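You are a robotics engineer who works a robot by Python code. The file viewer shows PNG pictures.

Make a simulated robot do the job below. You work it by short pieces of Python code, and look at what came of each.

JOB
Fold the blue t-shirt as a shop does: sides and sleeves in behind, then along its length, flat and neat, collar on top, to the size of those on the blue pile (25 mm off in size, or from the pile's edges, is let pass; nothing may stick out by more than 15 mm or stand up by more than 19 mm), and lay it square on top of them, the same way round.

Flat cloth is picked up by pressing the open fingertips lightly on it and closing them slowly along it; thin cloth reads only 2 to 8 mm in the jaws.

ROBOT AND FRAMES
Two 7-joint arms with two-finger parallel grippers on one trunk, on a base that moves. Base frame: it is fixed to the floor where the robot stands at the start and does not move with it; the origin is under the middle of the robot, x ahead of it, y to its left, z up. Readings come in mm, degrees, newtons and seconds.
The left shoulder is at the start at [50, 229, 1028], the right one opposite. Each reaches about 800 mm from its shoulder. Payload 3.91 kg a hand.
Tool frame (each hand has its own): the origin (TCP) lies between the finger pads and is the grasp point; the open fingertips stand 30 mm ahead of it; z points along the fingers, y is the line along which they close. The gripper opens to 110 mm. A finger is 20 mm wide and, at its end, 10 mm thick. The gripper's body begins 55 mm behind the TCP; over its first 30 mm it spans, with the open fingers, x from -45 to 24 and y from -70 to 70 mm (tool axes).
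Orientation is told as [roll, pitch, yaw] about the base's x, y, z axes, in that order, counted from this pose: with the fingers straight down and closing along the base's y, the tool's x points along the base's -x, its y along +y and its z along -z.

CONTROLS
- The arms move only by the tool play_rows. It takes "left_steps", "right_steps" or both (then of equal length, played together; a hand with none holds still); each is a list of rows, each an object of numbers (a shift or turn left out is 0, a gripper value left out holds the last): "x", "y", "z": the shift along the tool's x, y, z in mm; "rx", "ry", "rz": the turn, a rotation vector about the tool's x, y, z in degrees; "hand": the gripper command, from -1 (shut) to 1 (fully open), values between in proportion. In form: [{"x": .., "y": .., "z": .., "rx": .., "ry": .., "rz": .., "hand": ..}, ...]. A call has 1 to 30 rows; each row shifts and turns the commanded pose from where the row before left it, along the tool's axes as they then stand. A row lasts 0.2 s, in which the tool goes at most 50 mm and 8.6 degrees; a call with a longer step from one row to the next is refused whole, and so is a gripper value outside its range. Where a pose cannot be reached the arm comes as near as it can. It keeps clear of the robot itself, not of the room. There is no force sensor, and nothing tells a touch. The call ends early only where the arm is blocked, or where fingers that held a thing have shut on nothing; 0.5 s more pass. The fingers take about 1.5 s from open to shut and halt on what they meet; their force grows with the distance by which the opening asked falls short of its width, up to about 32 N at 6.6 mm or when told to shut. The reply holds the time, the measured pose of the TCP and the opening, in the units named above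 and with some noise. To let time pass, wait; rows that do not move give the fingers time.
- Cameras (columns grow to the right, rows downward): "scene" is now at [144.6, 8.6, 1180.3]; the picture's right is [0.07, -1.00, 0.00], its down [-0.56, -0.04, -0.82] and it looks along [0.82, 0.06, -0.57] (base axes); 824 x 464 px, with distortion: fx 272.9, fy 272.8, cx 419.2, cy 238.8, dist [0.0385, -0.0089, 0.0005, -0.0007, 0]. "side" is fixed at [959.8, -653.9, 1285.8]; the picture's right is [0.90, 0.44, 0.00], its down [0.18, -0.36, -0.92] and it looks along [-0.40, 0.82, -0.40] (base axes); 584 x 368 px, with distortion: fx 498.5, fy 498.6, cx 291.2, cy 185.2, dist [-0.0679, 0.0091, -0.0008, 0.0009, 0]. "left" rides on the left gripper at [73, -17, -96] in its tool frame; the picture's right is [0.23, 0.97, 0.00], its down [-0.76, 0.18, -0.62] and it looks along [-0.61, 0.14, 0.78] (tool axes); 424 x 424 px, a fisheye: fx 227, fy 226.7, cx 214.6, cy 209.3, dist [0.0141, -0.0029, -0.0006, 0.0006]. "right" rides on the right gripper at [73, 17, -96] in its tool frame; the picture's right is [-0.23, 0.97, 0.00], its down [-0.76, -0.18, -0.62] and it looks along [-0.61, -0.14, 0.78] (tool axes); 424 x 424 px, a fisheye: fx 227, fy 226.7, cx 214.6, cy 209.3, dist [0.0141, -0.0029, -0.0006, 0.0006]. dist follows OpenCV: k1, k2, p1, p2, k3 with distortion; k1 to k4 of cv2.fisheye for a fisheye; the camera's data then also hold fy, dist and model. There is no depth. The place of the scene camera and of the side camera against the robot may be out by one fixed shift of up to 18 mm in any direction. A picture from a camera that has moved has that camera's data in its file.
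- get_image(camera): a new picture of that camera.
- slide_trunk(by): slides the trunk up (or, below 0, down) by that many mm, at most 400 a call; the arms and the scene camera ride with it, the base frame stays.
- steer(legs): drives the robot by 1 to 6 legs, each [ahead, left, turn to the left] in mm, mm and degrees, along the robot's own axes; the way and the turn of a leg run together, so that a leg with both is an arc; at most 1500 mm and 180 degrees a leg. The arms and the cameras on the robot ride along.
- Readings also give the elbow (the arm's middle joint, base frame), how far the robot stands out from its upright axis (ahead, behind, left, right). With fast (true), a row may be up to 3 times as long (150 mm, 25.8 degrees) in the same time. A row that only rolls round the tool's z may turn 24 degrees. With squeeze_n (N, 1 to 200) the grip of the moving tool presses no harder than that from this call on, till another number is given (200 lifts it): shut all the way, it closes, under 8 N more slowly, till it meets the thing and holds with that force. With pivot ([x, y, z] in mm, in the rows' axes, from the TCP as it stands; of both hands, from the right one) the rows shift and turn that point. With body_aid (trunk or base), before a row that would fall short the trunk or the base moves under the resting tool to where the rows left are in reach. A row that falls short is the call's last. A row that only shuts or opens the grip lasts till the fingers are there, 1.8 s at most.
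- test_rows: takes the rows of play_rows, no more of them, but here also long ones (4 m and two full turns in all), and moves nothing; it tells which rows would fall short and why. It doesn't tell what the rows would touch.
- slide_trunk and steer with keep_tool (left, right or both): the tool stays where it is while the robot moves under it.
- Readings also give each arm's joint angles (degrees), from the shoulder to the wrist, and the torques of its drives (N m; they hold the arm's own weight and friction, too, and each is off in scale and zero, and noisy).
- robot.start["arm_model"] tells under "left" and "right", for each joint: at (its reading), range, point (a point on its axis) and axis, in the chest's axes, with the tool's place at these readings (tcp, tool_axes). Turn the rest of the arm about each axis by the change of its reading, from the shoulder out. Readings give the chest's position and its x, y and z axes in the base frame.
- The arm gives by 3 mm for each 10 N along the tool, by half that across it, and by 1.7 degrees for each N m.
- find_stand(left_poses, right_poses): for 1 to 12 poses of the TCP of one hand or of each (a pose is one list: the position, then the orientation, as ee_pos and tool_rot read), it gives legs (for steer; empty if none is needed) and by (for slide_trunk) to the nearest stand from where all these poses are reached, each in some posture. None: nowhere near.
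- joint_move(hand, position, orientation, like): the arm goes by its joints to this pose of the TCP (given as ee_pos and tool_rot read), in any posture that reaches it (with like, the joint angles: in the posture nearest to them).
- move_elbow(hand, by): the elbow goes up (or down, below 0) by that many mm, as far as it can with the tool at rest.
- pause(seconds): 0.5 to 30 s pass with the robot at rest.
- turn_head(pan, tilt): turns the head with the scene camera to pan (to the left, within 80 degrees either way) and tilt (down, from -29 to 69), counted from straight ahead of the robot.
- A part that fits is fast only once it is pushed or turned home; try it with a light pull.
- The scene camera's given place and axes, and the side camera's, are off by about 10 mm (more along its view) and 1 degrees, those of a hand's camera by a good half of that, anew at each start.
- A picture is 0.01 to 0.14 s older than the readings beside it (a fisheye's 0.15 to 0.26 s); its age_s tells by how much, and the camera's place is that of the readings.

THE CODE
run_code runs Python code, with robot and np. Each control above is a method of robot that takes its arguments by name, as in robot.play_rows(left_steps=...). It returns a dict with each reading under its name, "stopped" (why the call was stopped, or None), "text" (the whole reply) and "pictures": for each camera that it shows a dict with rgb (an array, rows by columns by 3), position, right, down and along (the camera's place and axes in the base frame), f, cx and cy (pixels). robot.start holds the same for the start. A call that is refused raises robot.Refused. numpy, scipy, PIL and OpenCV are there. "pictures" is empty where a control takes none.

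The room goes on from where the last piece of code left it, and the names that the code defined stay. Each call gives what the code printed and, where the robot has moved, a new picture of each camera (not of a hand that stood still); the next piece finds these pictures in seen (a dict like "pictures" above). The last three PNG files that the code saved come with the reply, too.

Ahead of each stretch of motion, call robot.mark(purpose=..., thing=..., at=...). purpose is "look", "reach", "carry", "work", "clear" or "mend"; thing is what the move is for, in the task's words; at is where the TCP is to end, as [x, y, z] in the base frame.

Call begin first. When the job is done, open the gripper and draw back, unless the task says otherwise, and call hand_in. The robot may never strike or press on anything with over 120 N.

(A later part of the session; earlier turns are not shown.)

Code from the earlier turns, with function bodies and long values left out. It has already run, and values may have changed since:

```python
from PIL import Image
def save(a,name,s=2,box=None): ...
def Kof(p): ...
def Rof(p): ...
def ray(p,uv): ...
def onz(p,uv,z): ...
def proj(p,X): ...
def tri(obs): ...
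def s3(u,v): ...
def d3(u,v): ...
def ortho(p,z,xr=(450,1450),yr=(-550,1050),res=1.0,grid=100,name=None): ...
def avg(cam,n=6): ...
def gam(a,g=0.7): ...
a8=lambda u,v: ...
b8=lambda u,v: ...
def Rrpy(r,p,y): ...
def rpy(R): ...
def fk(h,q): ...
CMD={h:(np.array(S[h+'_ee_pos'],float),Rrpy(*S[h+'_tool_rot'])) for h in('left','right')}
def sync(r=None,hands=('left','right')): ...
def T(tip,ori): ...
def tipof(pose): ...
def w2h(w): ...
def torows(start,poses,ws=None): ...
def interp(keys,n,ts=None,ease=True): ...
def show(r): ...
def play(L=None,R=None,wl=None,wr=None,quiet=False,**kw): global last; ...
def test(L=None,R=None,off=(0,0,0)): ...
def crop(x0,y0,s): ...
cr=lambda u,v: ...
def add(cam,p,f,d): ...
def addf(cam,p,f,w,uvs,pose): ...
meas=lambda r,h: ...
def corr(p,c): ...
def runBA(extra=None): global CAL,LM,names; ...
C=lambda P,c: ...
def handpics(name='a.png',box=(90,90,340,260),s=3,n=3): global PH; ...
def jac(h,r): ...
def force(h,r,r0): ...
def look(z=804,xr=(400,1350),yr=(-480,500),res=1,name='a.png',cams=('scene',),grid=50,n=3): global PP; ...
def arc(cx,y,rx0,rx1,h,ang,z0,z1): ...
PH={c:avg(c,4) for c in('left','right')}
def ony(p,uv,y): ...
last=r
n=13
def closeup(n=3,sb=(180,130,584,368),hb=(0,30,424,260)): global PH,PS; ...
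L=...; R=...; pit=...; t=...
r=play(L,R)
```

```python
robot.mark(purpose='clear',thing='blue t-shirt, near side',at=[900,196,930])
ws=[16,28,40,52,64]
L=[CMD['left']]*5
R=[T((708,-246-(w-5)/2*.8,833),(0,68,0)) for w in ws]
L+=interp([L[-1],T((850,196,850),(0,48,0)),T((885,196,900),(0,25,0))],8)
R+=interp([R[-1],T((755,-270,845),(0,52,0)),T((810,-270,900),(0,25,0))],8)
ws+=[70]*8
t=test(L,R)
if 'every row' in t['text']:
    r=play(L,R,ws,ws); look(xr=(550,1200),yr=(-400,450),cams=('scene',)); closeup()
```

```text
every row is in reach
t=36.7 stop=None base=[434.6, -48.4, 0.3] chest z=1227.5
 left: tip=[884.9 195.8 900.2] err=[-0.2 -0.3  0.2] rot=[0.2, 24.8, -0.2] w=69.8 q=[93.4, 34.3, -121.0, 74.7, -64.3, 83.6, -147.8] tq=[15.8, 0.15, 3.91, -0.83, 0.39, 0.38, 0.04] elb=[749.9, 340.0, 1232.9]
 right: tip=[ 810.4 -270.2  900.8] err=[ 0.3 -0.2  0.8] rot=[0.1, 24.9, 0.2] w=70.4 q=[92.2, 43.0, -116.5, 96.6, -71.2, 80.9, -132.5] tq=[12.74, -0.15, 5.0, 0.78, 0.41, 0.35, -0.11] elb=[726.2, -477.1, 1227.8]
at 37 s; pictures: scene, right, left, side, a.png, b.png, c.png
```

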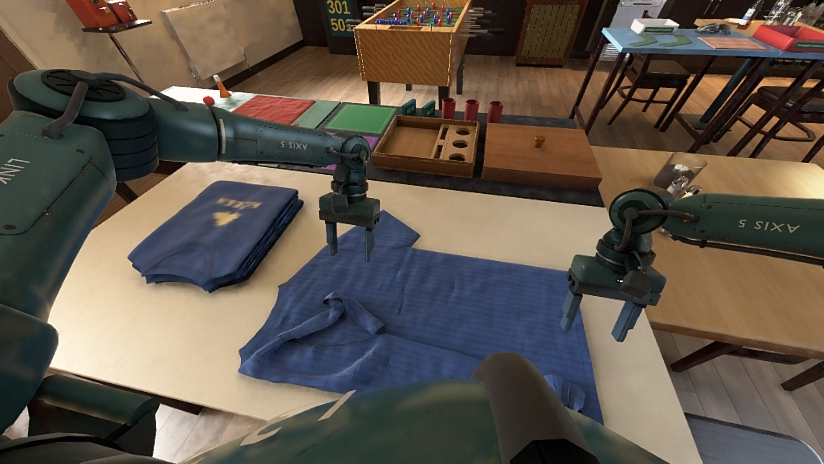

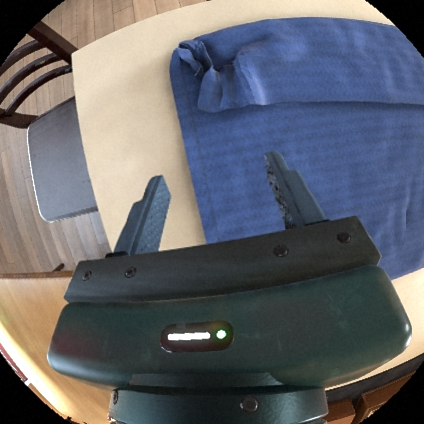

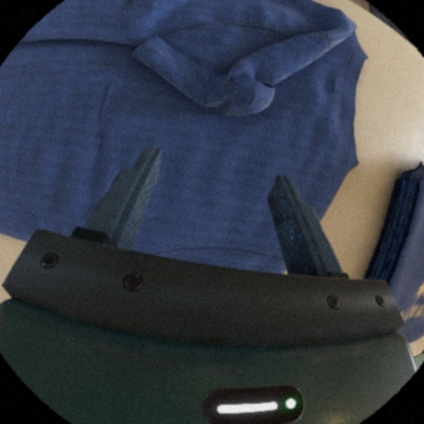

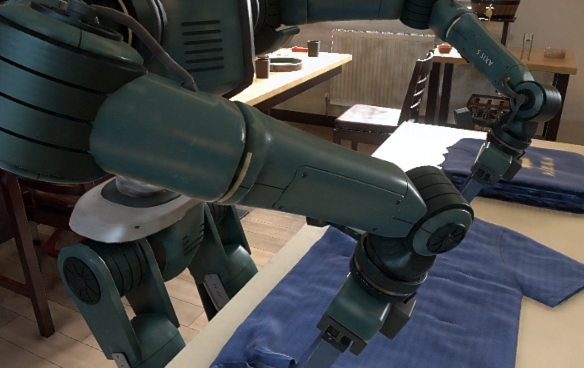

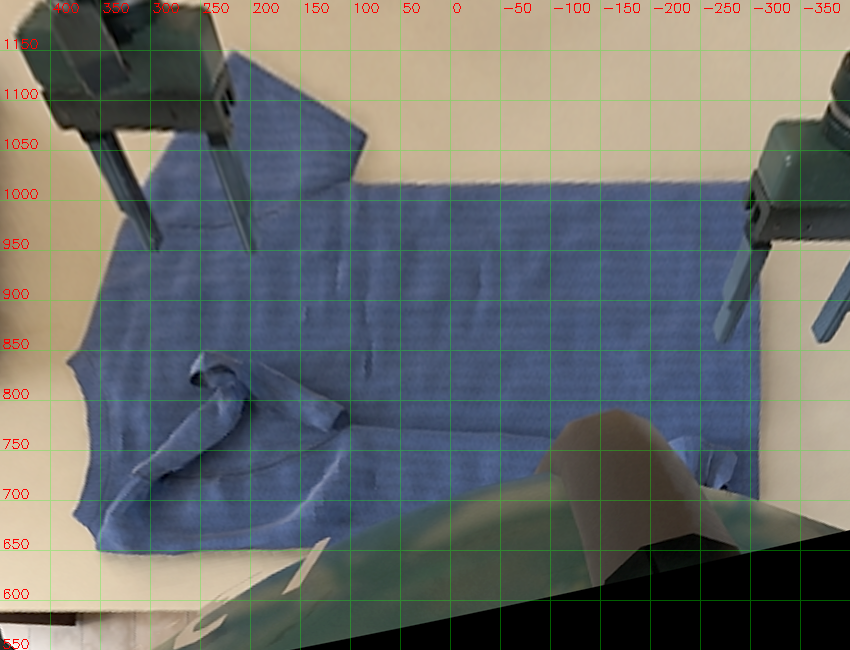

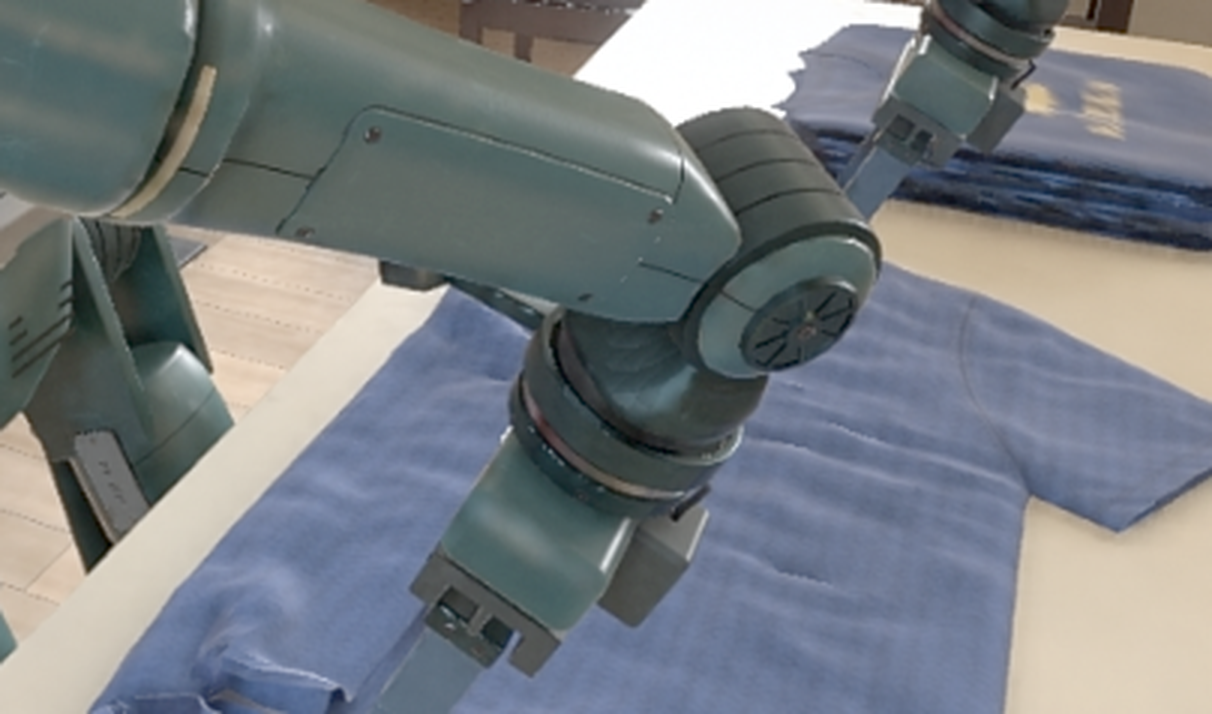

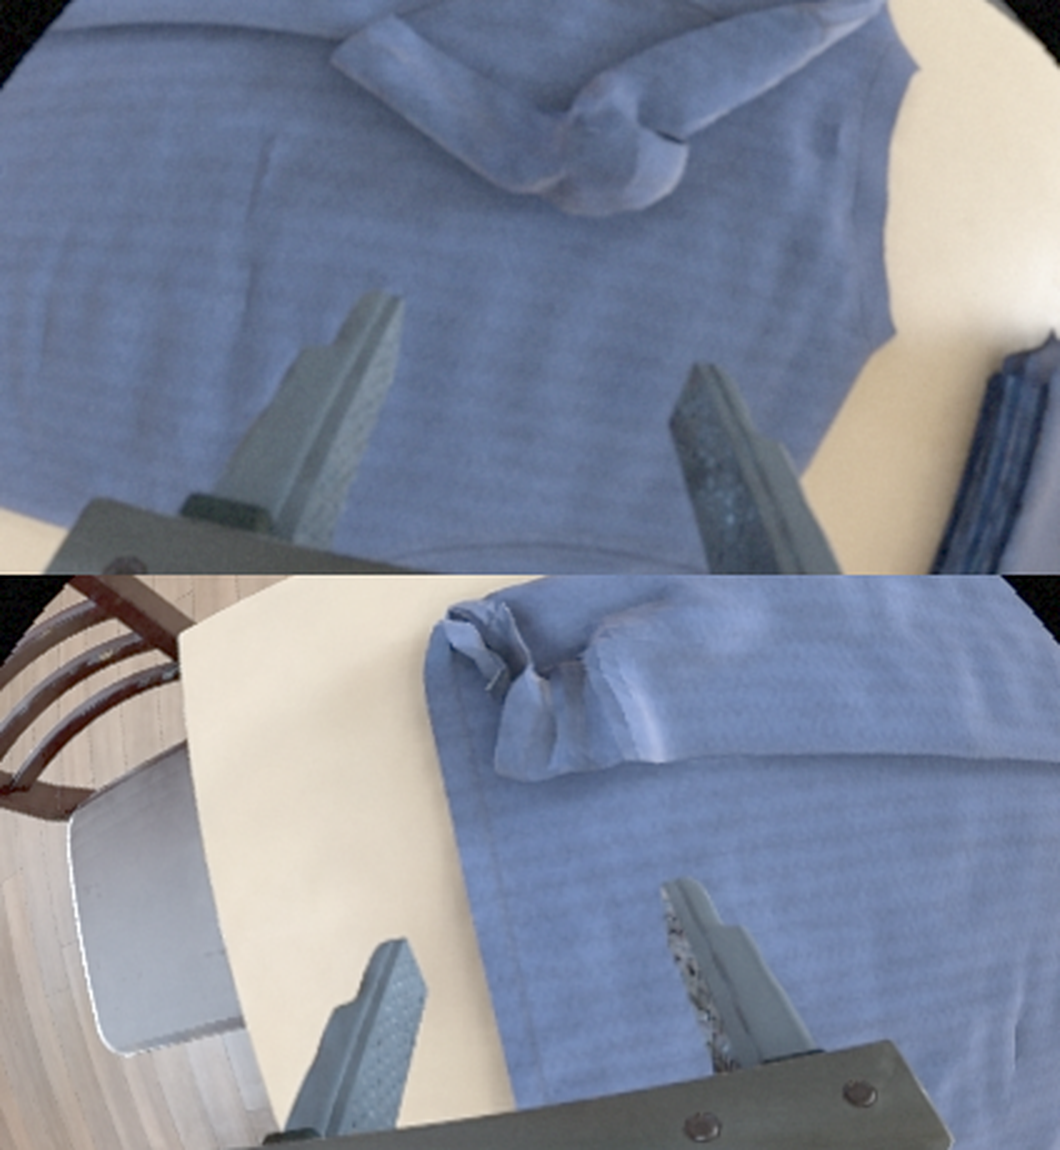

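```python
PP={c:avg(c,6) for c in('scene','left','right')}
def enh(a,lo=None):
    g=a.astype(float); m=(a[...,2].astype(int)>a[...,0].astype(int)+12)
    l=g.mean(2); lo,hi=np.percentile(l[m],[.5,99.8]) if m.sum()>100 else (0,255)
    return np.clip((g-lo*.75)/(hi*1.35-lo*.75)*255,0,255).astype(np.uint8)
def top(c,z,xr,yr,res=.4,grid=25,P=None):
    P=P or PP; p=C(P,c); p['rgb']=enh(p['rgb']); return ortho(p,z,xr=xr,yr=yr,res=res,grid=grid)
Image.fromarray(np.hstack([top('left',812,(620,900),(60,400),.45),top('scene',812,(620,900),(60,400),.45)])).save('a.png')
Image.fromarray(top('right',810,(590,830),(-340,60),.35)).save('b.png')
save(enh(PP['right']['rgb']),'c.png',7,(155,20,305,130))
```

```text
at 37 s; pictures: a.png, b.png, c.png
```

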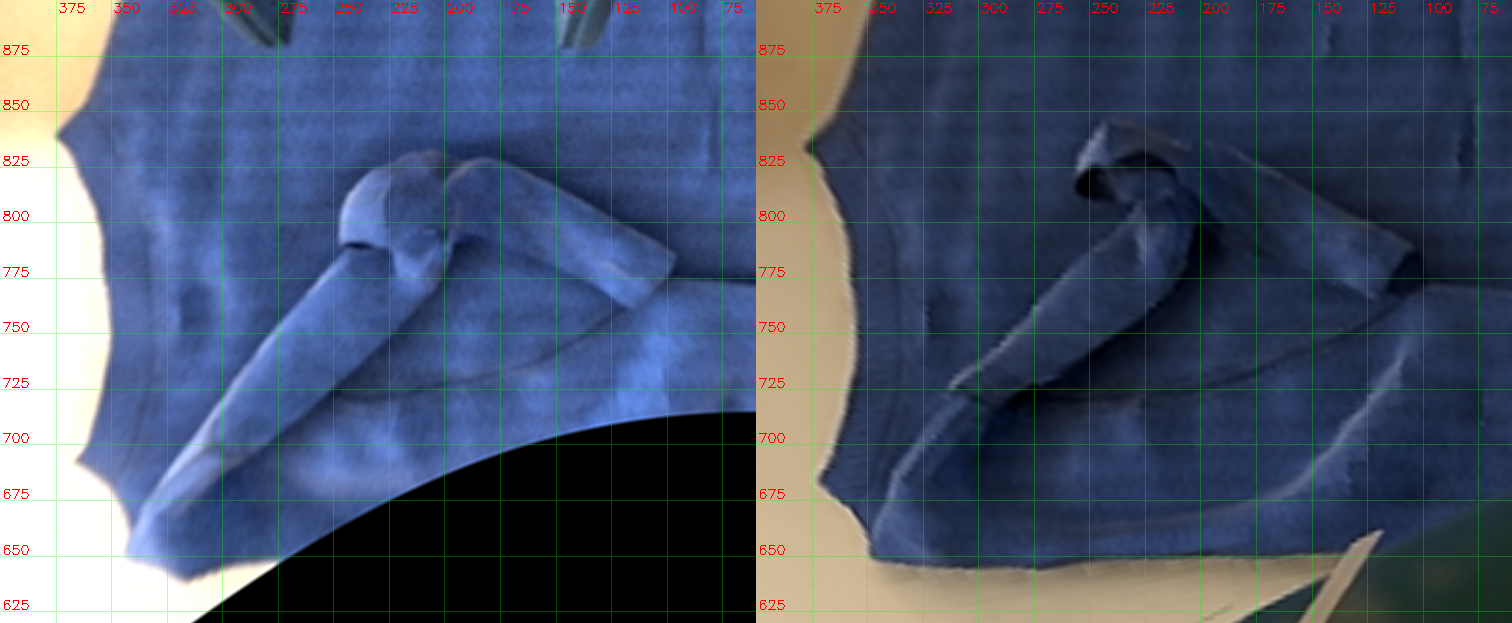

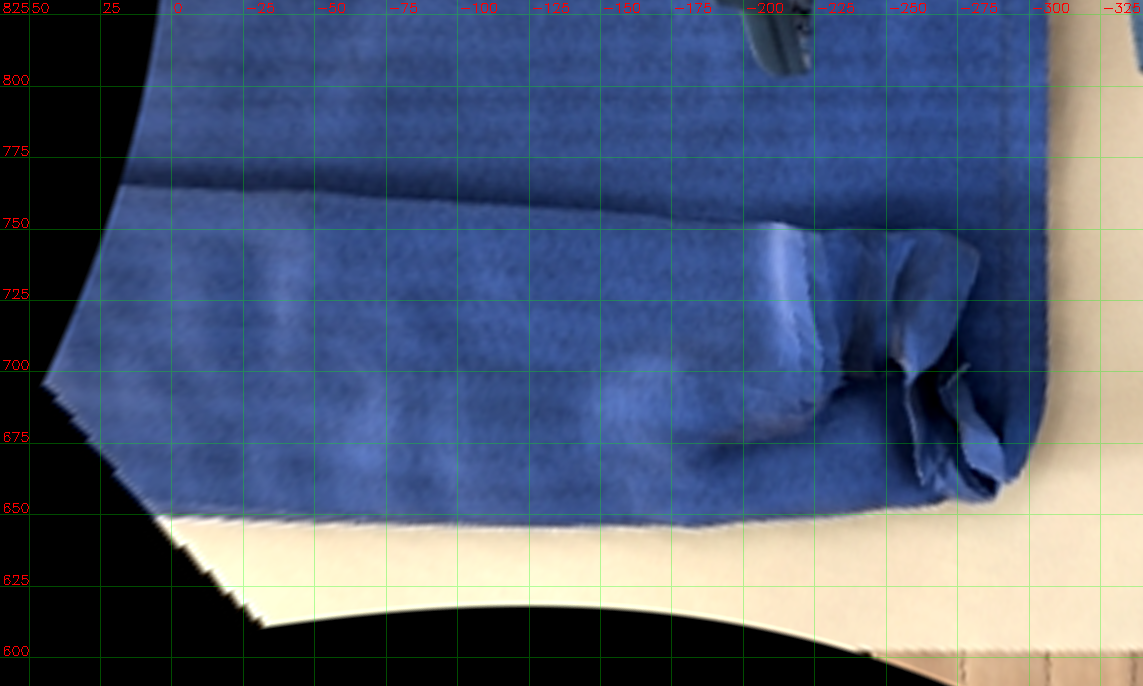

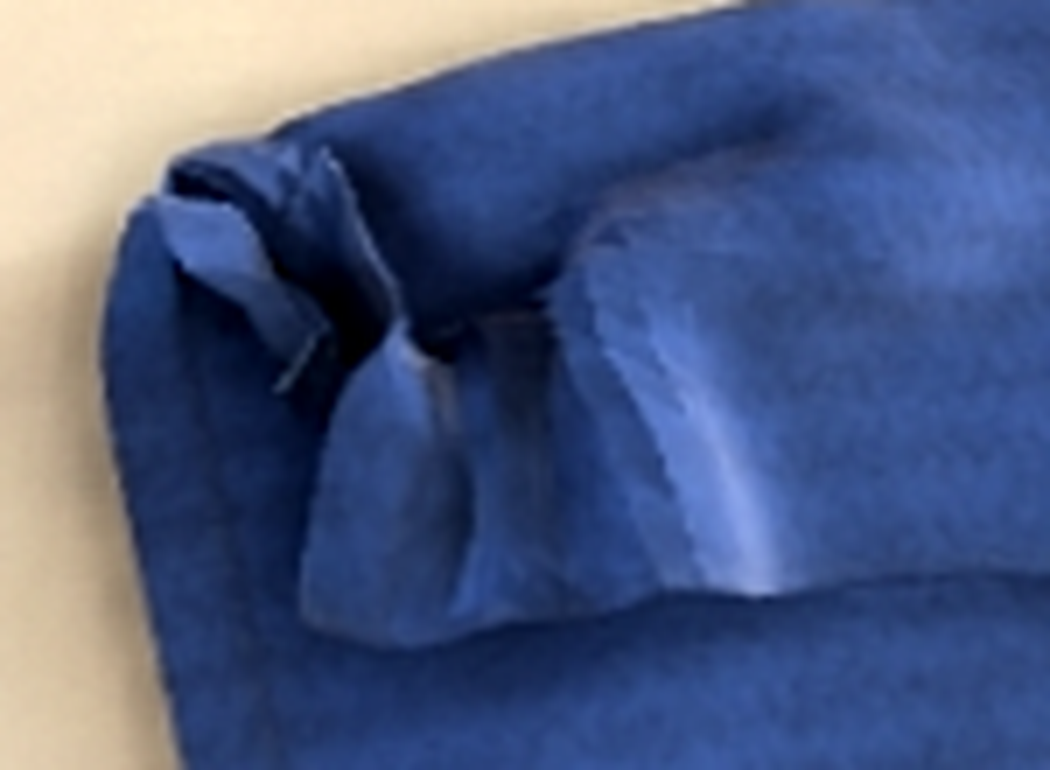

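```python
PP['side']=avg('side',6)
def zoom(c,box,s,P=None):
    P=P or PP; a=P[c]['rgb'][box[1]:box[3],box[0]:box[2]]
    return np.array(Image.fromarray(enh(a)).resize((a.shape[1]*s,a.shape[0]*s),Image.LANCZOS))
def hcat(ims):
    h=max(i.shape[0] for i in ims); return np.hstack([np.pad(i,((0,h-i.shape[0]),(0,0),(0,0))) for i in ims])
Image.fromarray(hcat([zoom('scene',(300,280,390,350),8),zoom('left',(195,45,285,125),8)])).save('a.png')
Image.fromarray(hcat([zoom('side',(205,318,315,368),8),zoom('scene',(535,365,605,425),8)])).save('b.png')
```

```text
at 37 s; pictures: a.png, b.png
```

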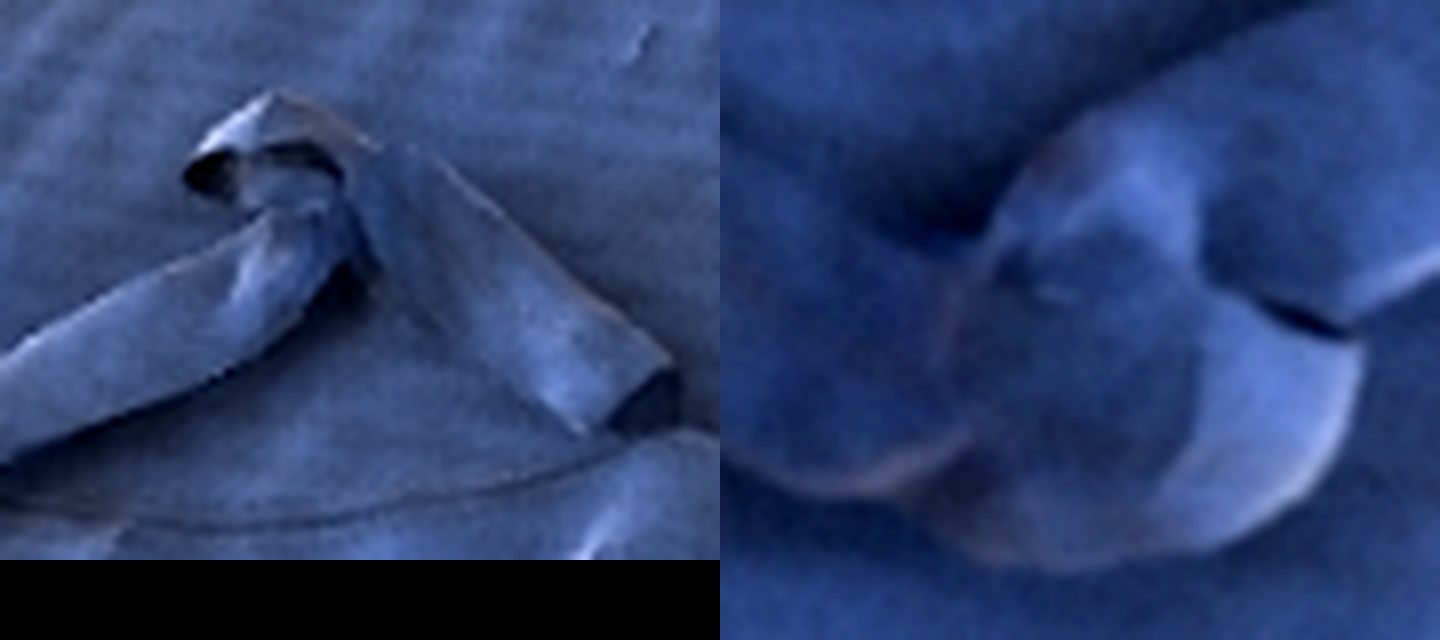

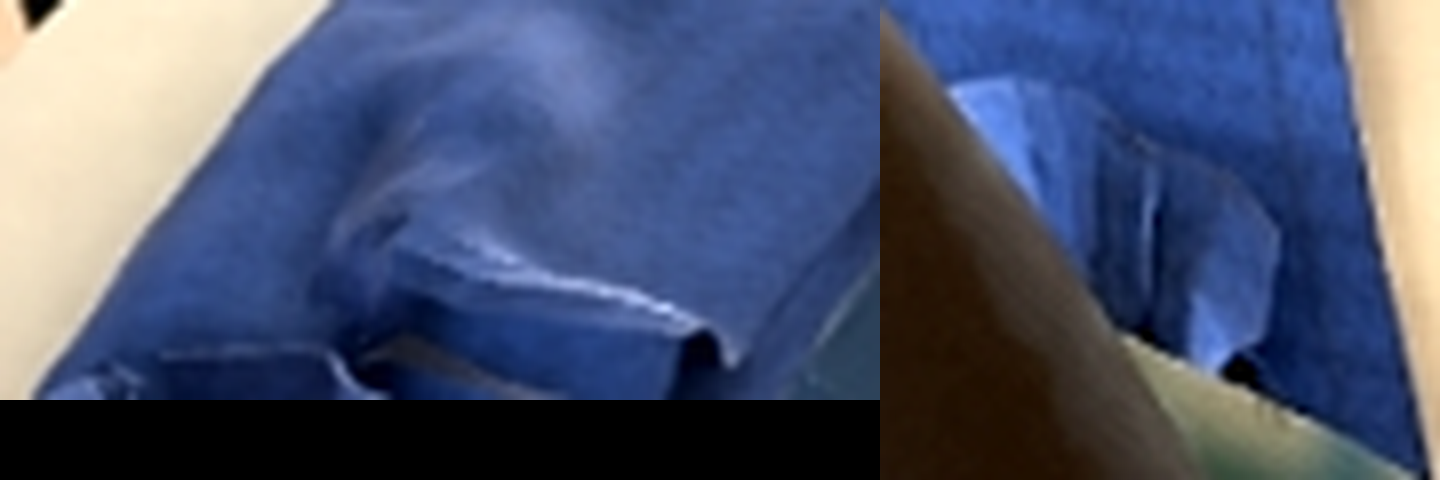

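```python
cS,cL,cR,cD=[C(PP,c) for c in('scene','left','right','side')]
z1=crop(300,280,8); z2=crop(195,45,8); z3=crop(205,318,8); z4=crop(535,365,8); z5=crop(155,20,7)
print('tip outer',tri([(cS,z1(183,178)),(cL,z2(642,345))]))
print('tip top',tri([(cS,z1(275,92)),(cL,z2(450,500))]))
print('rim knob',tri([(cS,z1(320,205)),(cL,z2(310,270))]))
print('pleat end',tri([(cD,z3(705,330)),(cS,z4(130,78)),(cR,z5(745,590))]))
print('corner',tri([(cS,z4(400,232)),(cR,z5(305,615))]))
print('kink',tri([(cD,z3(335,350)),(cR,z5(400,325))]))
print('wall',tri([(cD,z3(160,355)),(cR,z5(325,150))]))
```

```text
tip outer (array([800.9, 239.6, 840.8]), [1.5, 1.5])
tip top (array([827. , 221.3, 848.1]), [3.0, 3.0])
rim knob (array([802.2, 201.5, 837.8]), [1.8, 1.8])
pleat end (array([ 755. , -220.3,  830.3]), [1.6, 2.6, 2.3])
corner (array([ 740.9, -282.7,  811.8]), [0.9, 0.9])
kink (array([ 708.5, -256.9,  836.6]), [1.0, 1.0])
wall (array([ 675.6, -261.6,  828. ]), [4.0, 4.0])
at 37 s; pictures: none, as the robot has not moved
```

```python
robot.mark(purpose='mend',thing='blue t-shirt, creased sleeve tip and hem corner',at=[736,-271,840])
n=10
L=interp([CMD['left'],T((818,221,872),(0,0,0))],n)
R=interp([CMD['right'],T((740,-272,865),(0,5,0)),T((736,-272,812),(0,0,0))],n,ts=[0,.62,1])
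wl=list(np.linspace(70,50,n+1)[1:]); wr=[56,42,28,14,0]+[0]*(n-5)
r=play(L,R,wl,wr)
handpics(box=(110,50,330,240))
p=avg('scene',3); save(gam(p['rgb'],.6),'b.png',4,(225,220,425,400))
```

```text
t=39.2 stop=None base=[434.6, -48.4, 0.3] chest z=1228.0
 left: tip=[817.9 220.5 872.8] err=[-0.2 -0.4  0.8] rot=[-0.2, -0.1, 0.0] w=49.6 q=[96.1, 58.4, -124.4, 114.9, -100.1, 62.1, -122.1] tq=[10.12, -0.72, 3.93, 0.96, 0.03, -0.12, 0.03] elb=[660.1, 434.0, 1236.1]
 right: tip=[ 736.  -271.8  812. ] err=[0.  0.1 0. ] rot=[0.2, 0.0, -0.1] w=0.0 q=[81.5, 54.6, -124.4, 124.9, -120.9, 60.4, -99.5] tq=[8.58, 0.55, 3.44, 2.59, -0.03, -0.08, -0.1] elb=[675.9, -522.0, 1188.1]
at 39 s; pictures: scene, right, left, side, a.png, b.png
```

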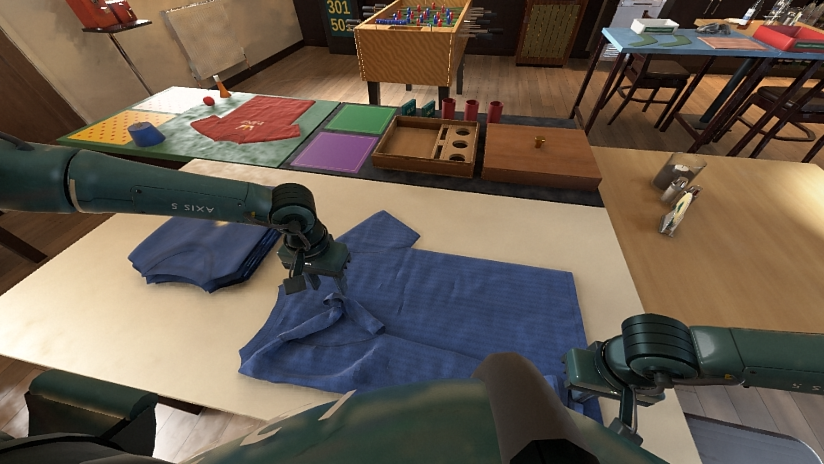

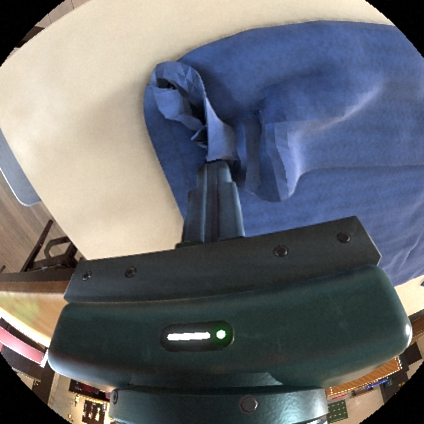

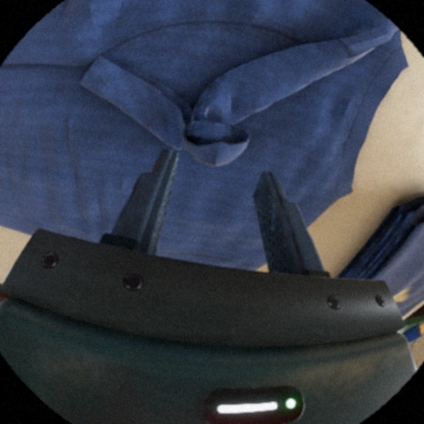

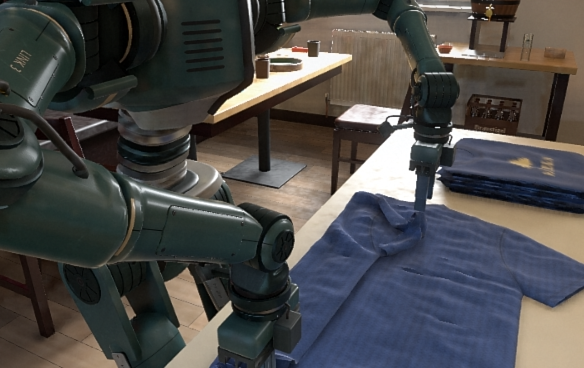

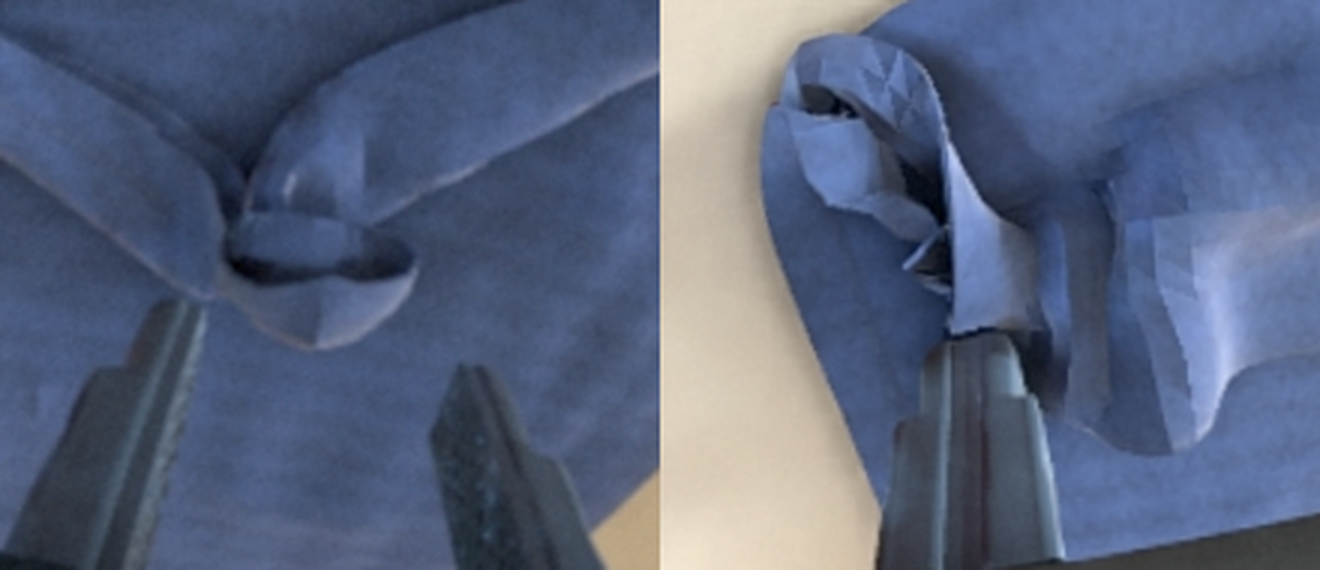

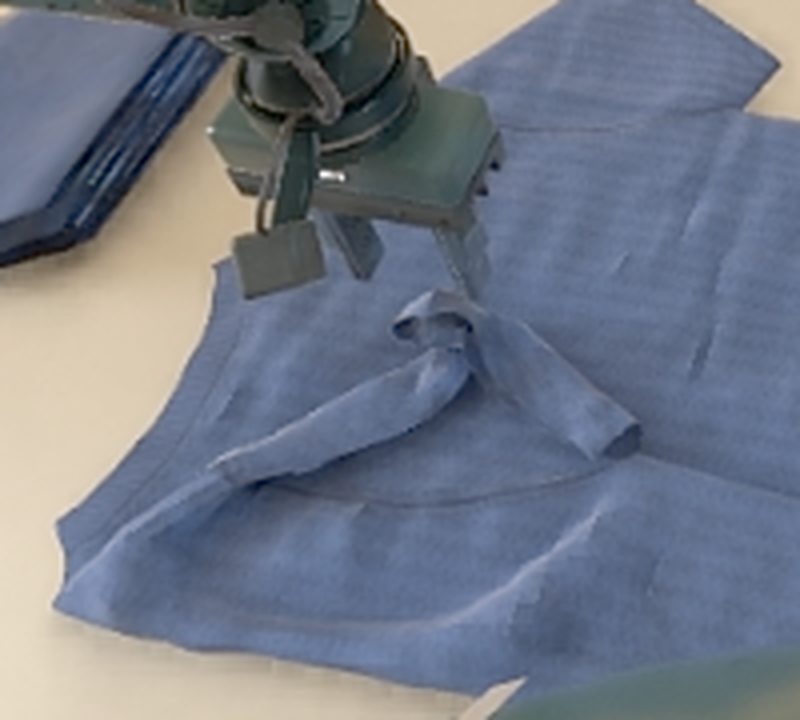

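```python
def press(h,tip,ori,z0,zmin,give=.6,step=1.5,w=None):
    "go down in small steps till the arm gives by 'give' mm"
    e0=meas(last,h)[0][2]-CMD[h][0][2]; z=z0
    while True:
        ps=[T((tip[0],tip[1],z),ori)]
        r=play(**{'L' if h=='left' else 'R':ps},quiet=True)
        e=meas(r,h)[0][2]-CMD[h][0][2]-e0; print(h,z,round(e,2))
        if e>give or z-step<zmin: return z
        z-=step
z=press('right',(736,-272),(0,0,0),808,803,give=.5,step=2)
r=play(R=interp([CMD['right'],T((737,-294,z),(0,0,0))],4))
handpics(box=(110,30,330,240))
```

```text
right 808 -0.3
right 806 0.5
right 804 0.8
t=42.0 stop=None base=[434.6, -48.4, 0.3] chest z=1228.1
 left: tip=[817.9 220.5 872.7] err=[-0.2 -0.4  0.7] rot=[-0.2, -0.1, 0.0] w=49.6 q=[96.1, 58.3, -124.4, 114.8, -100.0, 62.1, -122.2] tq=[10.75, -0.26, 4.04, 1.2, -0.02, -0.05, 0.07] elb=[659.9, 434.0, 1236.0]
 right: tip=[ 737.1 -293.9  804.4] err=[0.1 0.  0.4] rot=[0.2, 0.0, -0.1] w=0.0 q=[78.3, 59.2, -121.9, 123.6, -121.5, 60.0, -104.9] tq=[7.78, 0.55, 2.94, 2.72, -0.03, 0.14, -0.04] elb=[654.9, -536.9, 1183.0]
at 42 s; pictures: scene, right, side, a.png
```

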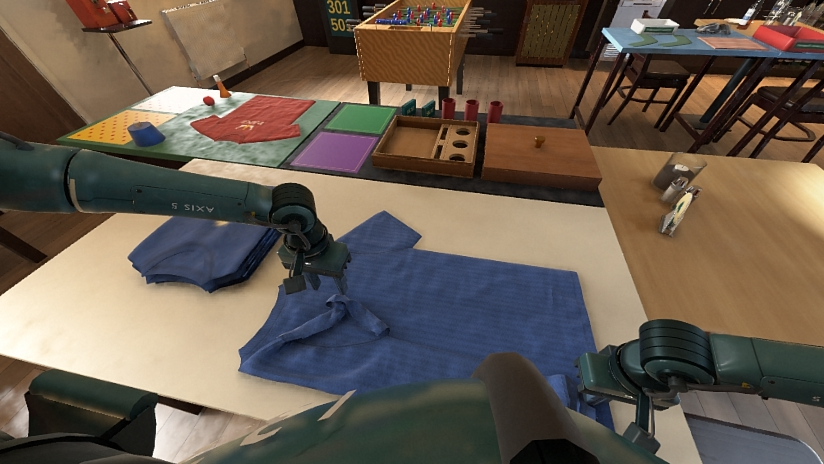

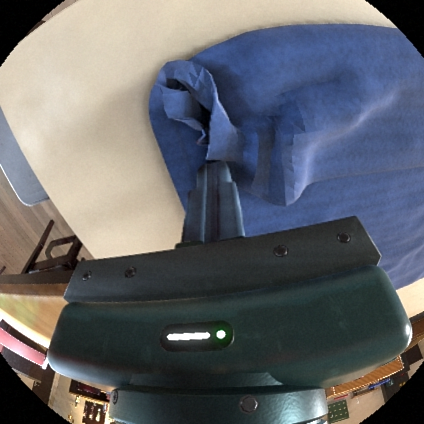

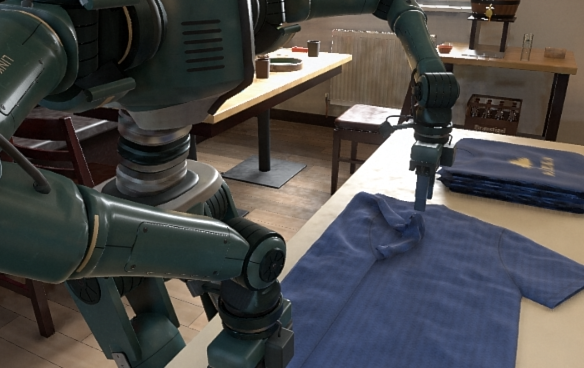

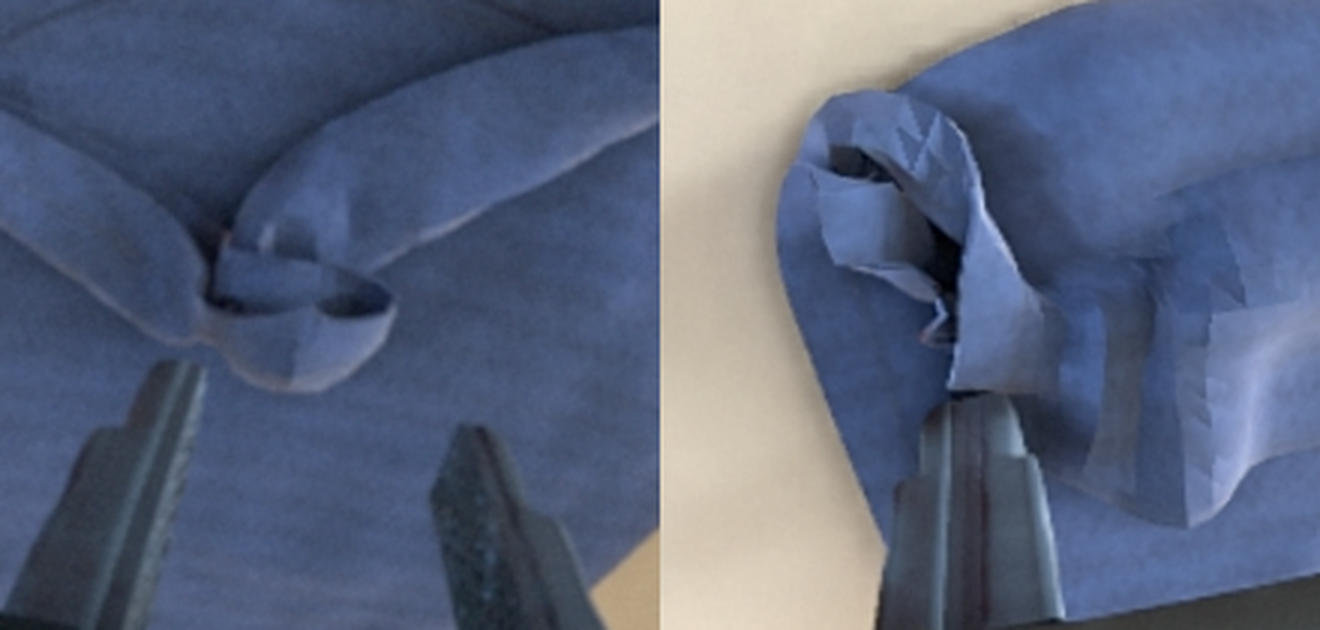

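```python
robot.mark(purpose='mend',thing='blue t-shirt, upright hem edge',at=[712,-287,842])
R=interp([CMD['right'],T((738,-294,835),(0,0,0)),T((714,-287,858),(0,0,0))],6)
r=play(R=R,wr=[0,0,16,30,44,54])
PQ=PP
PP={c:avg(c,5) for c in('scene','left','right')}
Image.fromarray(hcat([zoom('right',(140,60,320,230),5),zoom('left',(150,80,290,200),5)])).save('a.png')
Image.fromarray(hcat([top('right',815,(620,820),(-350,-170),.3,20),top('left',838,(730,900),(120,290),.3,20)])).save('b.png')
Image.fromarray(top('scene',805,(600,1200),(-360,420),.7,50)).save('c.png')
```

```text
t=43.6 stop=None base=[434.6, -48.4, 0.3] chest z=1228.0
 left: tip=[817.8 220.5 872.7] err=[-0.3 -0.4  0.7] rot=[-0.2, -0.1, 0.0] w=49.6 q=[96.1, 58.3, -124.4, 114.8, -100.0, 62.0, -122.2] tq=[10.69, -0.25, 4.05, 1.27, -0.01, -0.03, 0.07] elb=[660.9, 434.1, 1236.0]
 right: tip=[ 714.8 -287.2  858.4] err=[ 0.7 -0.1  0.4] rot=[-0.1, -0.2, -0.2] w=54.2 q=[83.4, 64.0, -119.6, 134.6, -118.9, 67.8, -102.5] tq=[6.97, 0.78, 3.33, 2.69, 0.0, 0.0, -0.08] elb=[637.1, -550.0, 1201.1]
at 44 s; pictures: scene, right, side, a.png, b.png, c.png
```

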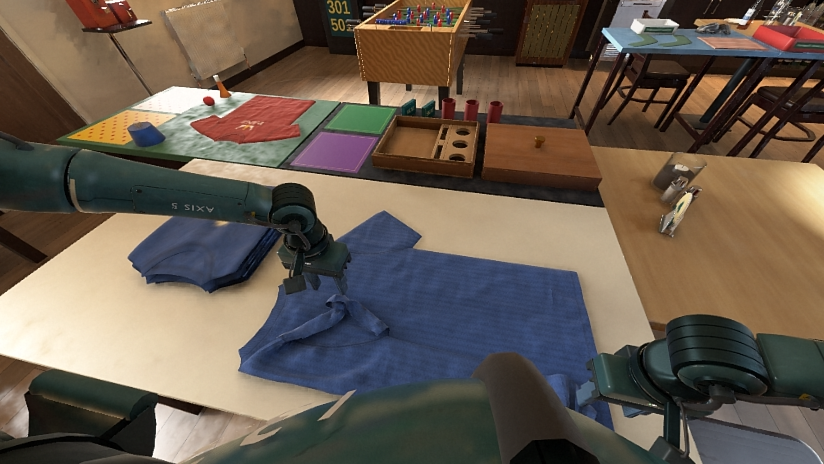

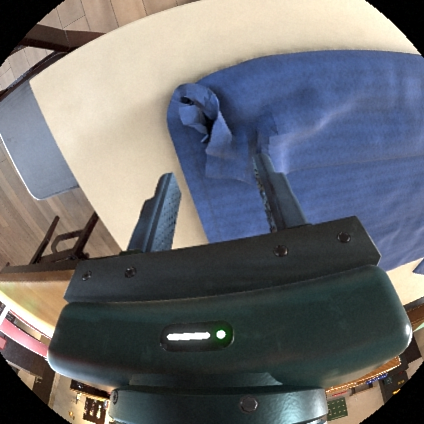

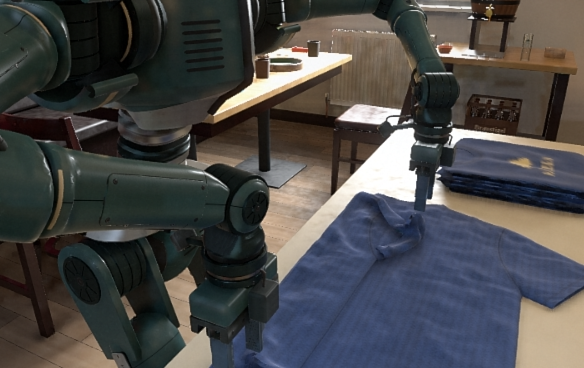

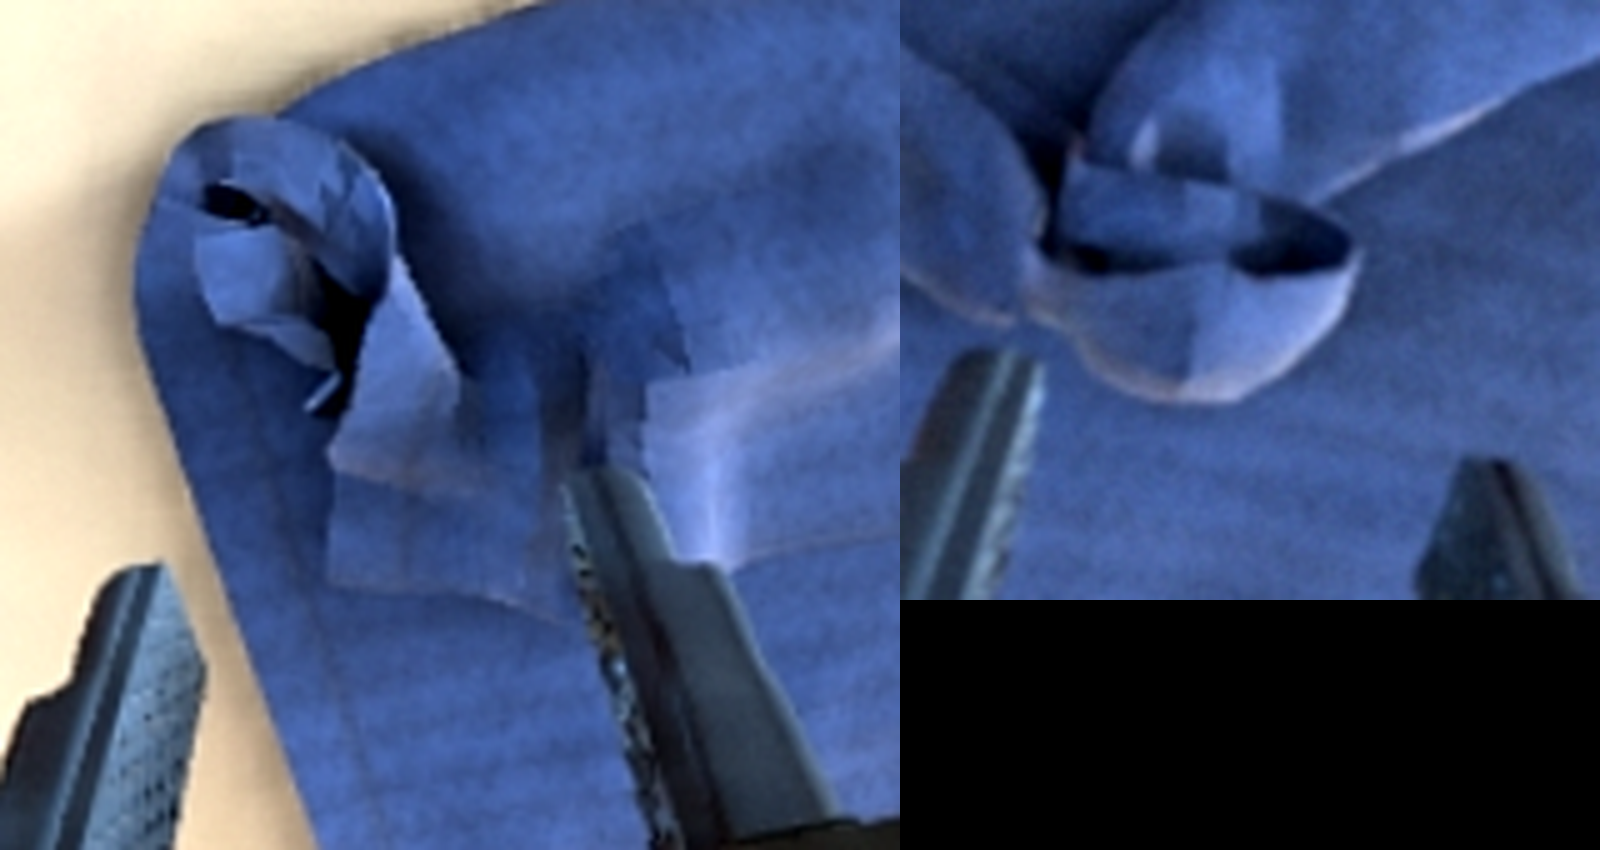

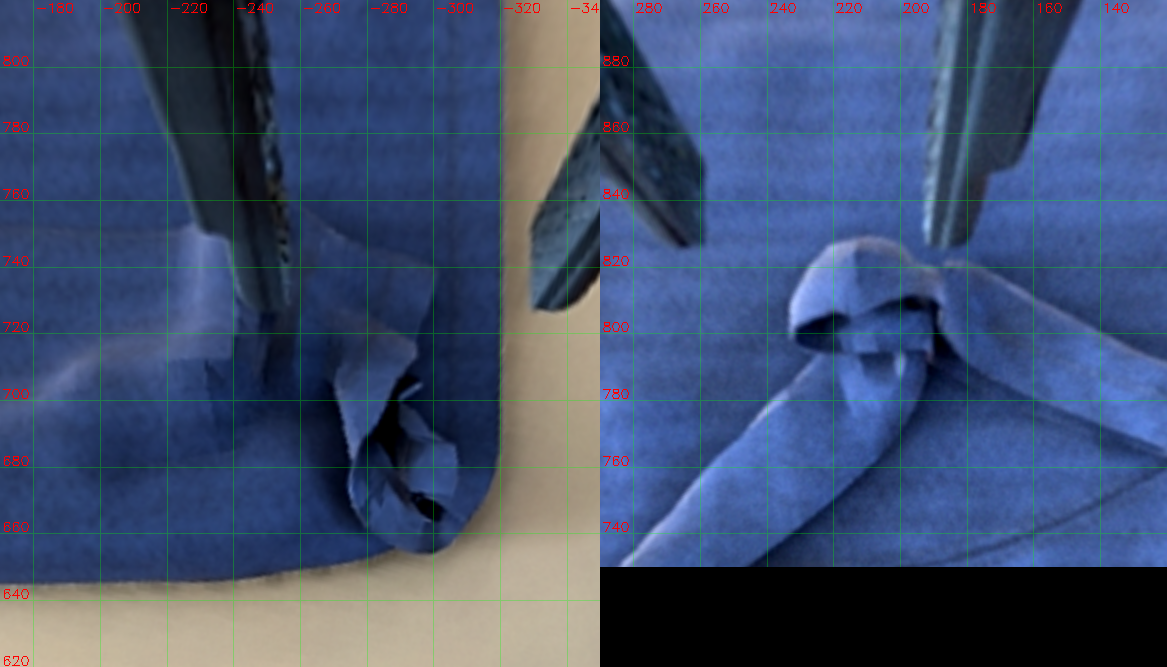

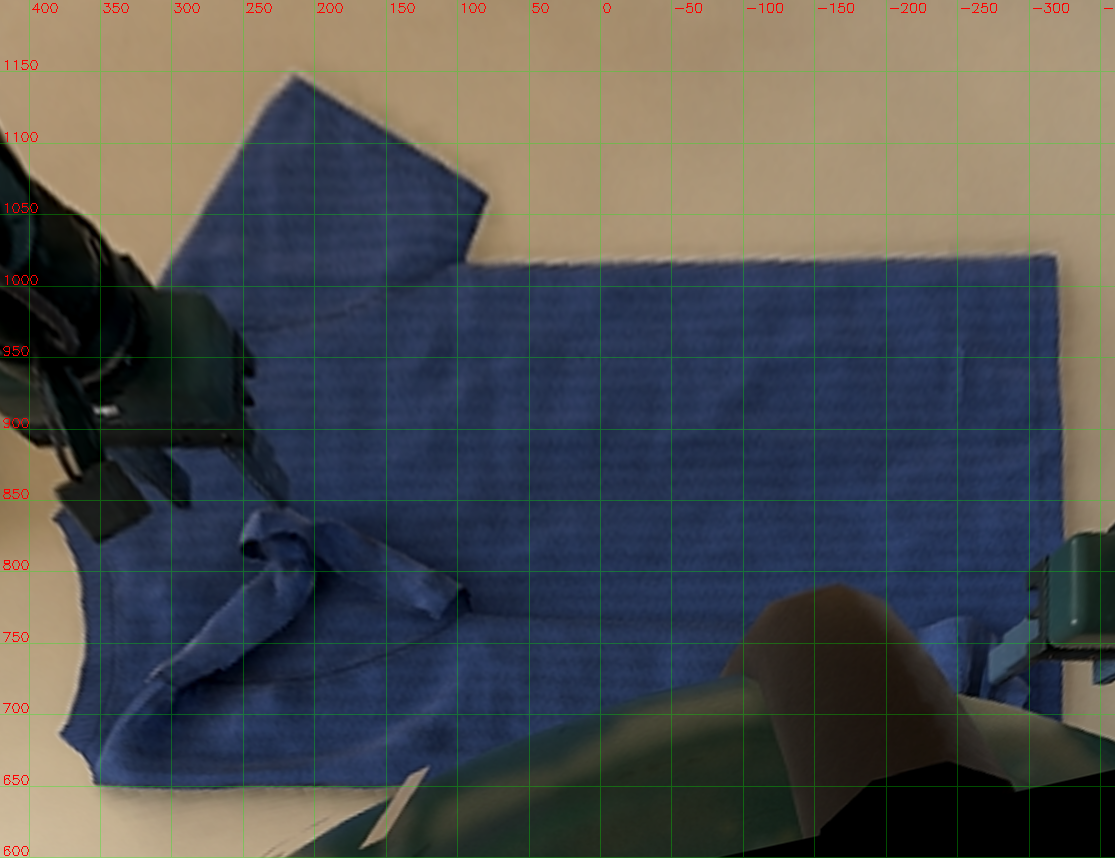

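```python
robot.mark(purpose='mend',thing='blue t-shirt, sleeve tip and hem edge',at=[810,220,860])
n=13
L=interp([CMD['left'],T((810,219,856),(0,0,90))],n,ease=False)
R=interp([CMD['right'],T((706,-286,845),(0,0,0)),T((704,-286,812),(0,0,0))],n)
t=test(L,R)
r=play(L,R,[46]*n,[54]*n)
PP={c:avg(c,5) for c in('scene','left','right','side')}
Image.fromarray(hcat([zoom('right',(130,40,320,230),4),zoom('left',(130,70,300,230),5)])).save('a.png')
Image.fromarray(hcat([zoom('scene',(280,250,400,360),6),zoom('side',(360,170,470,270),7)])).save('b.png')
```

```text
every row is in reach
t=46.7 stop=None base=[434.6, -48.4, 0.3] chest z=1227.9
 left: tip=[810.  219.4 856.7] err=[-0.1  0.5  0.7] rot=[-0.1, 0.1, 90.1] w=45.6 q=[89.4, 59.5, -119.5, 115.1, -104.2, 63.0, -31.1] tq=[10.1, 0.67, 4.26, 1.3, 0.12, 0.0, 0.07] elb=[655.9, 437.0, 1215.7]
 right: tip=[ 703.5 -286.4  812.5] err=[-0.6 -0.3  0.5] rot=[-0.1, -0.1, -0.1] w=54.2 q=[77.3, 60.7, -123.2, 130.4, -126.9, 62.7, -98.7] tq=[7.01, 0.6, 3.15, 2.84, -0.06, -0.04, -0.06] elb=[647.1, -540.9, 1181.0]
at 47 s; pictures: scene, right, left, side, a.png, b.png
```

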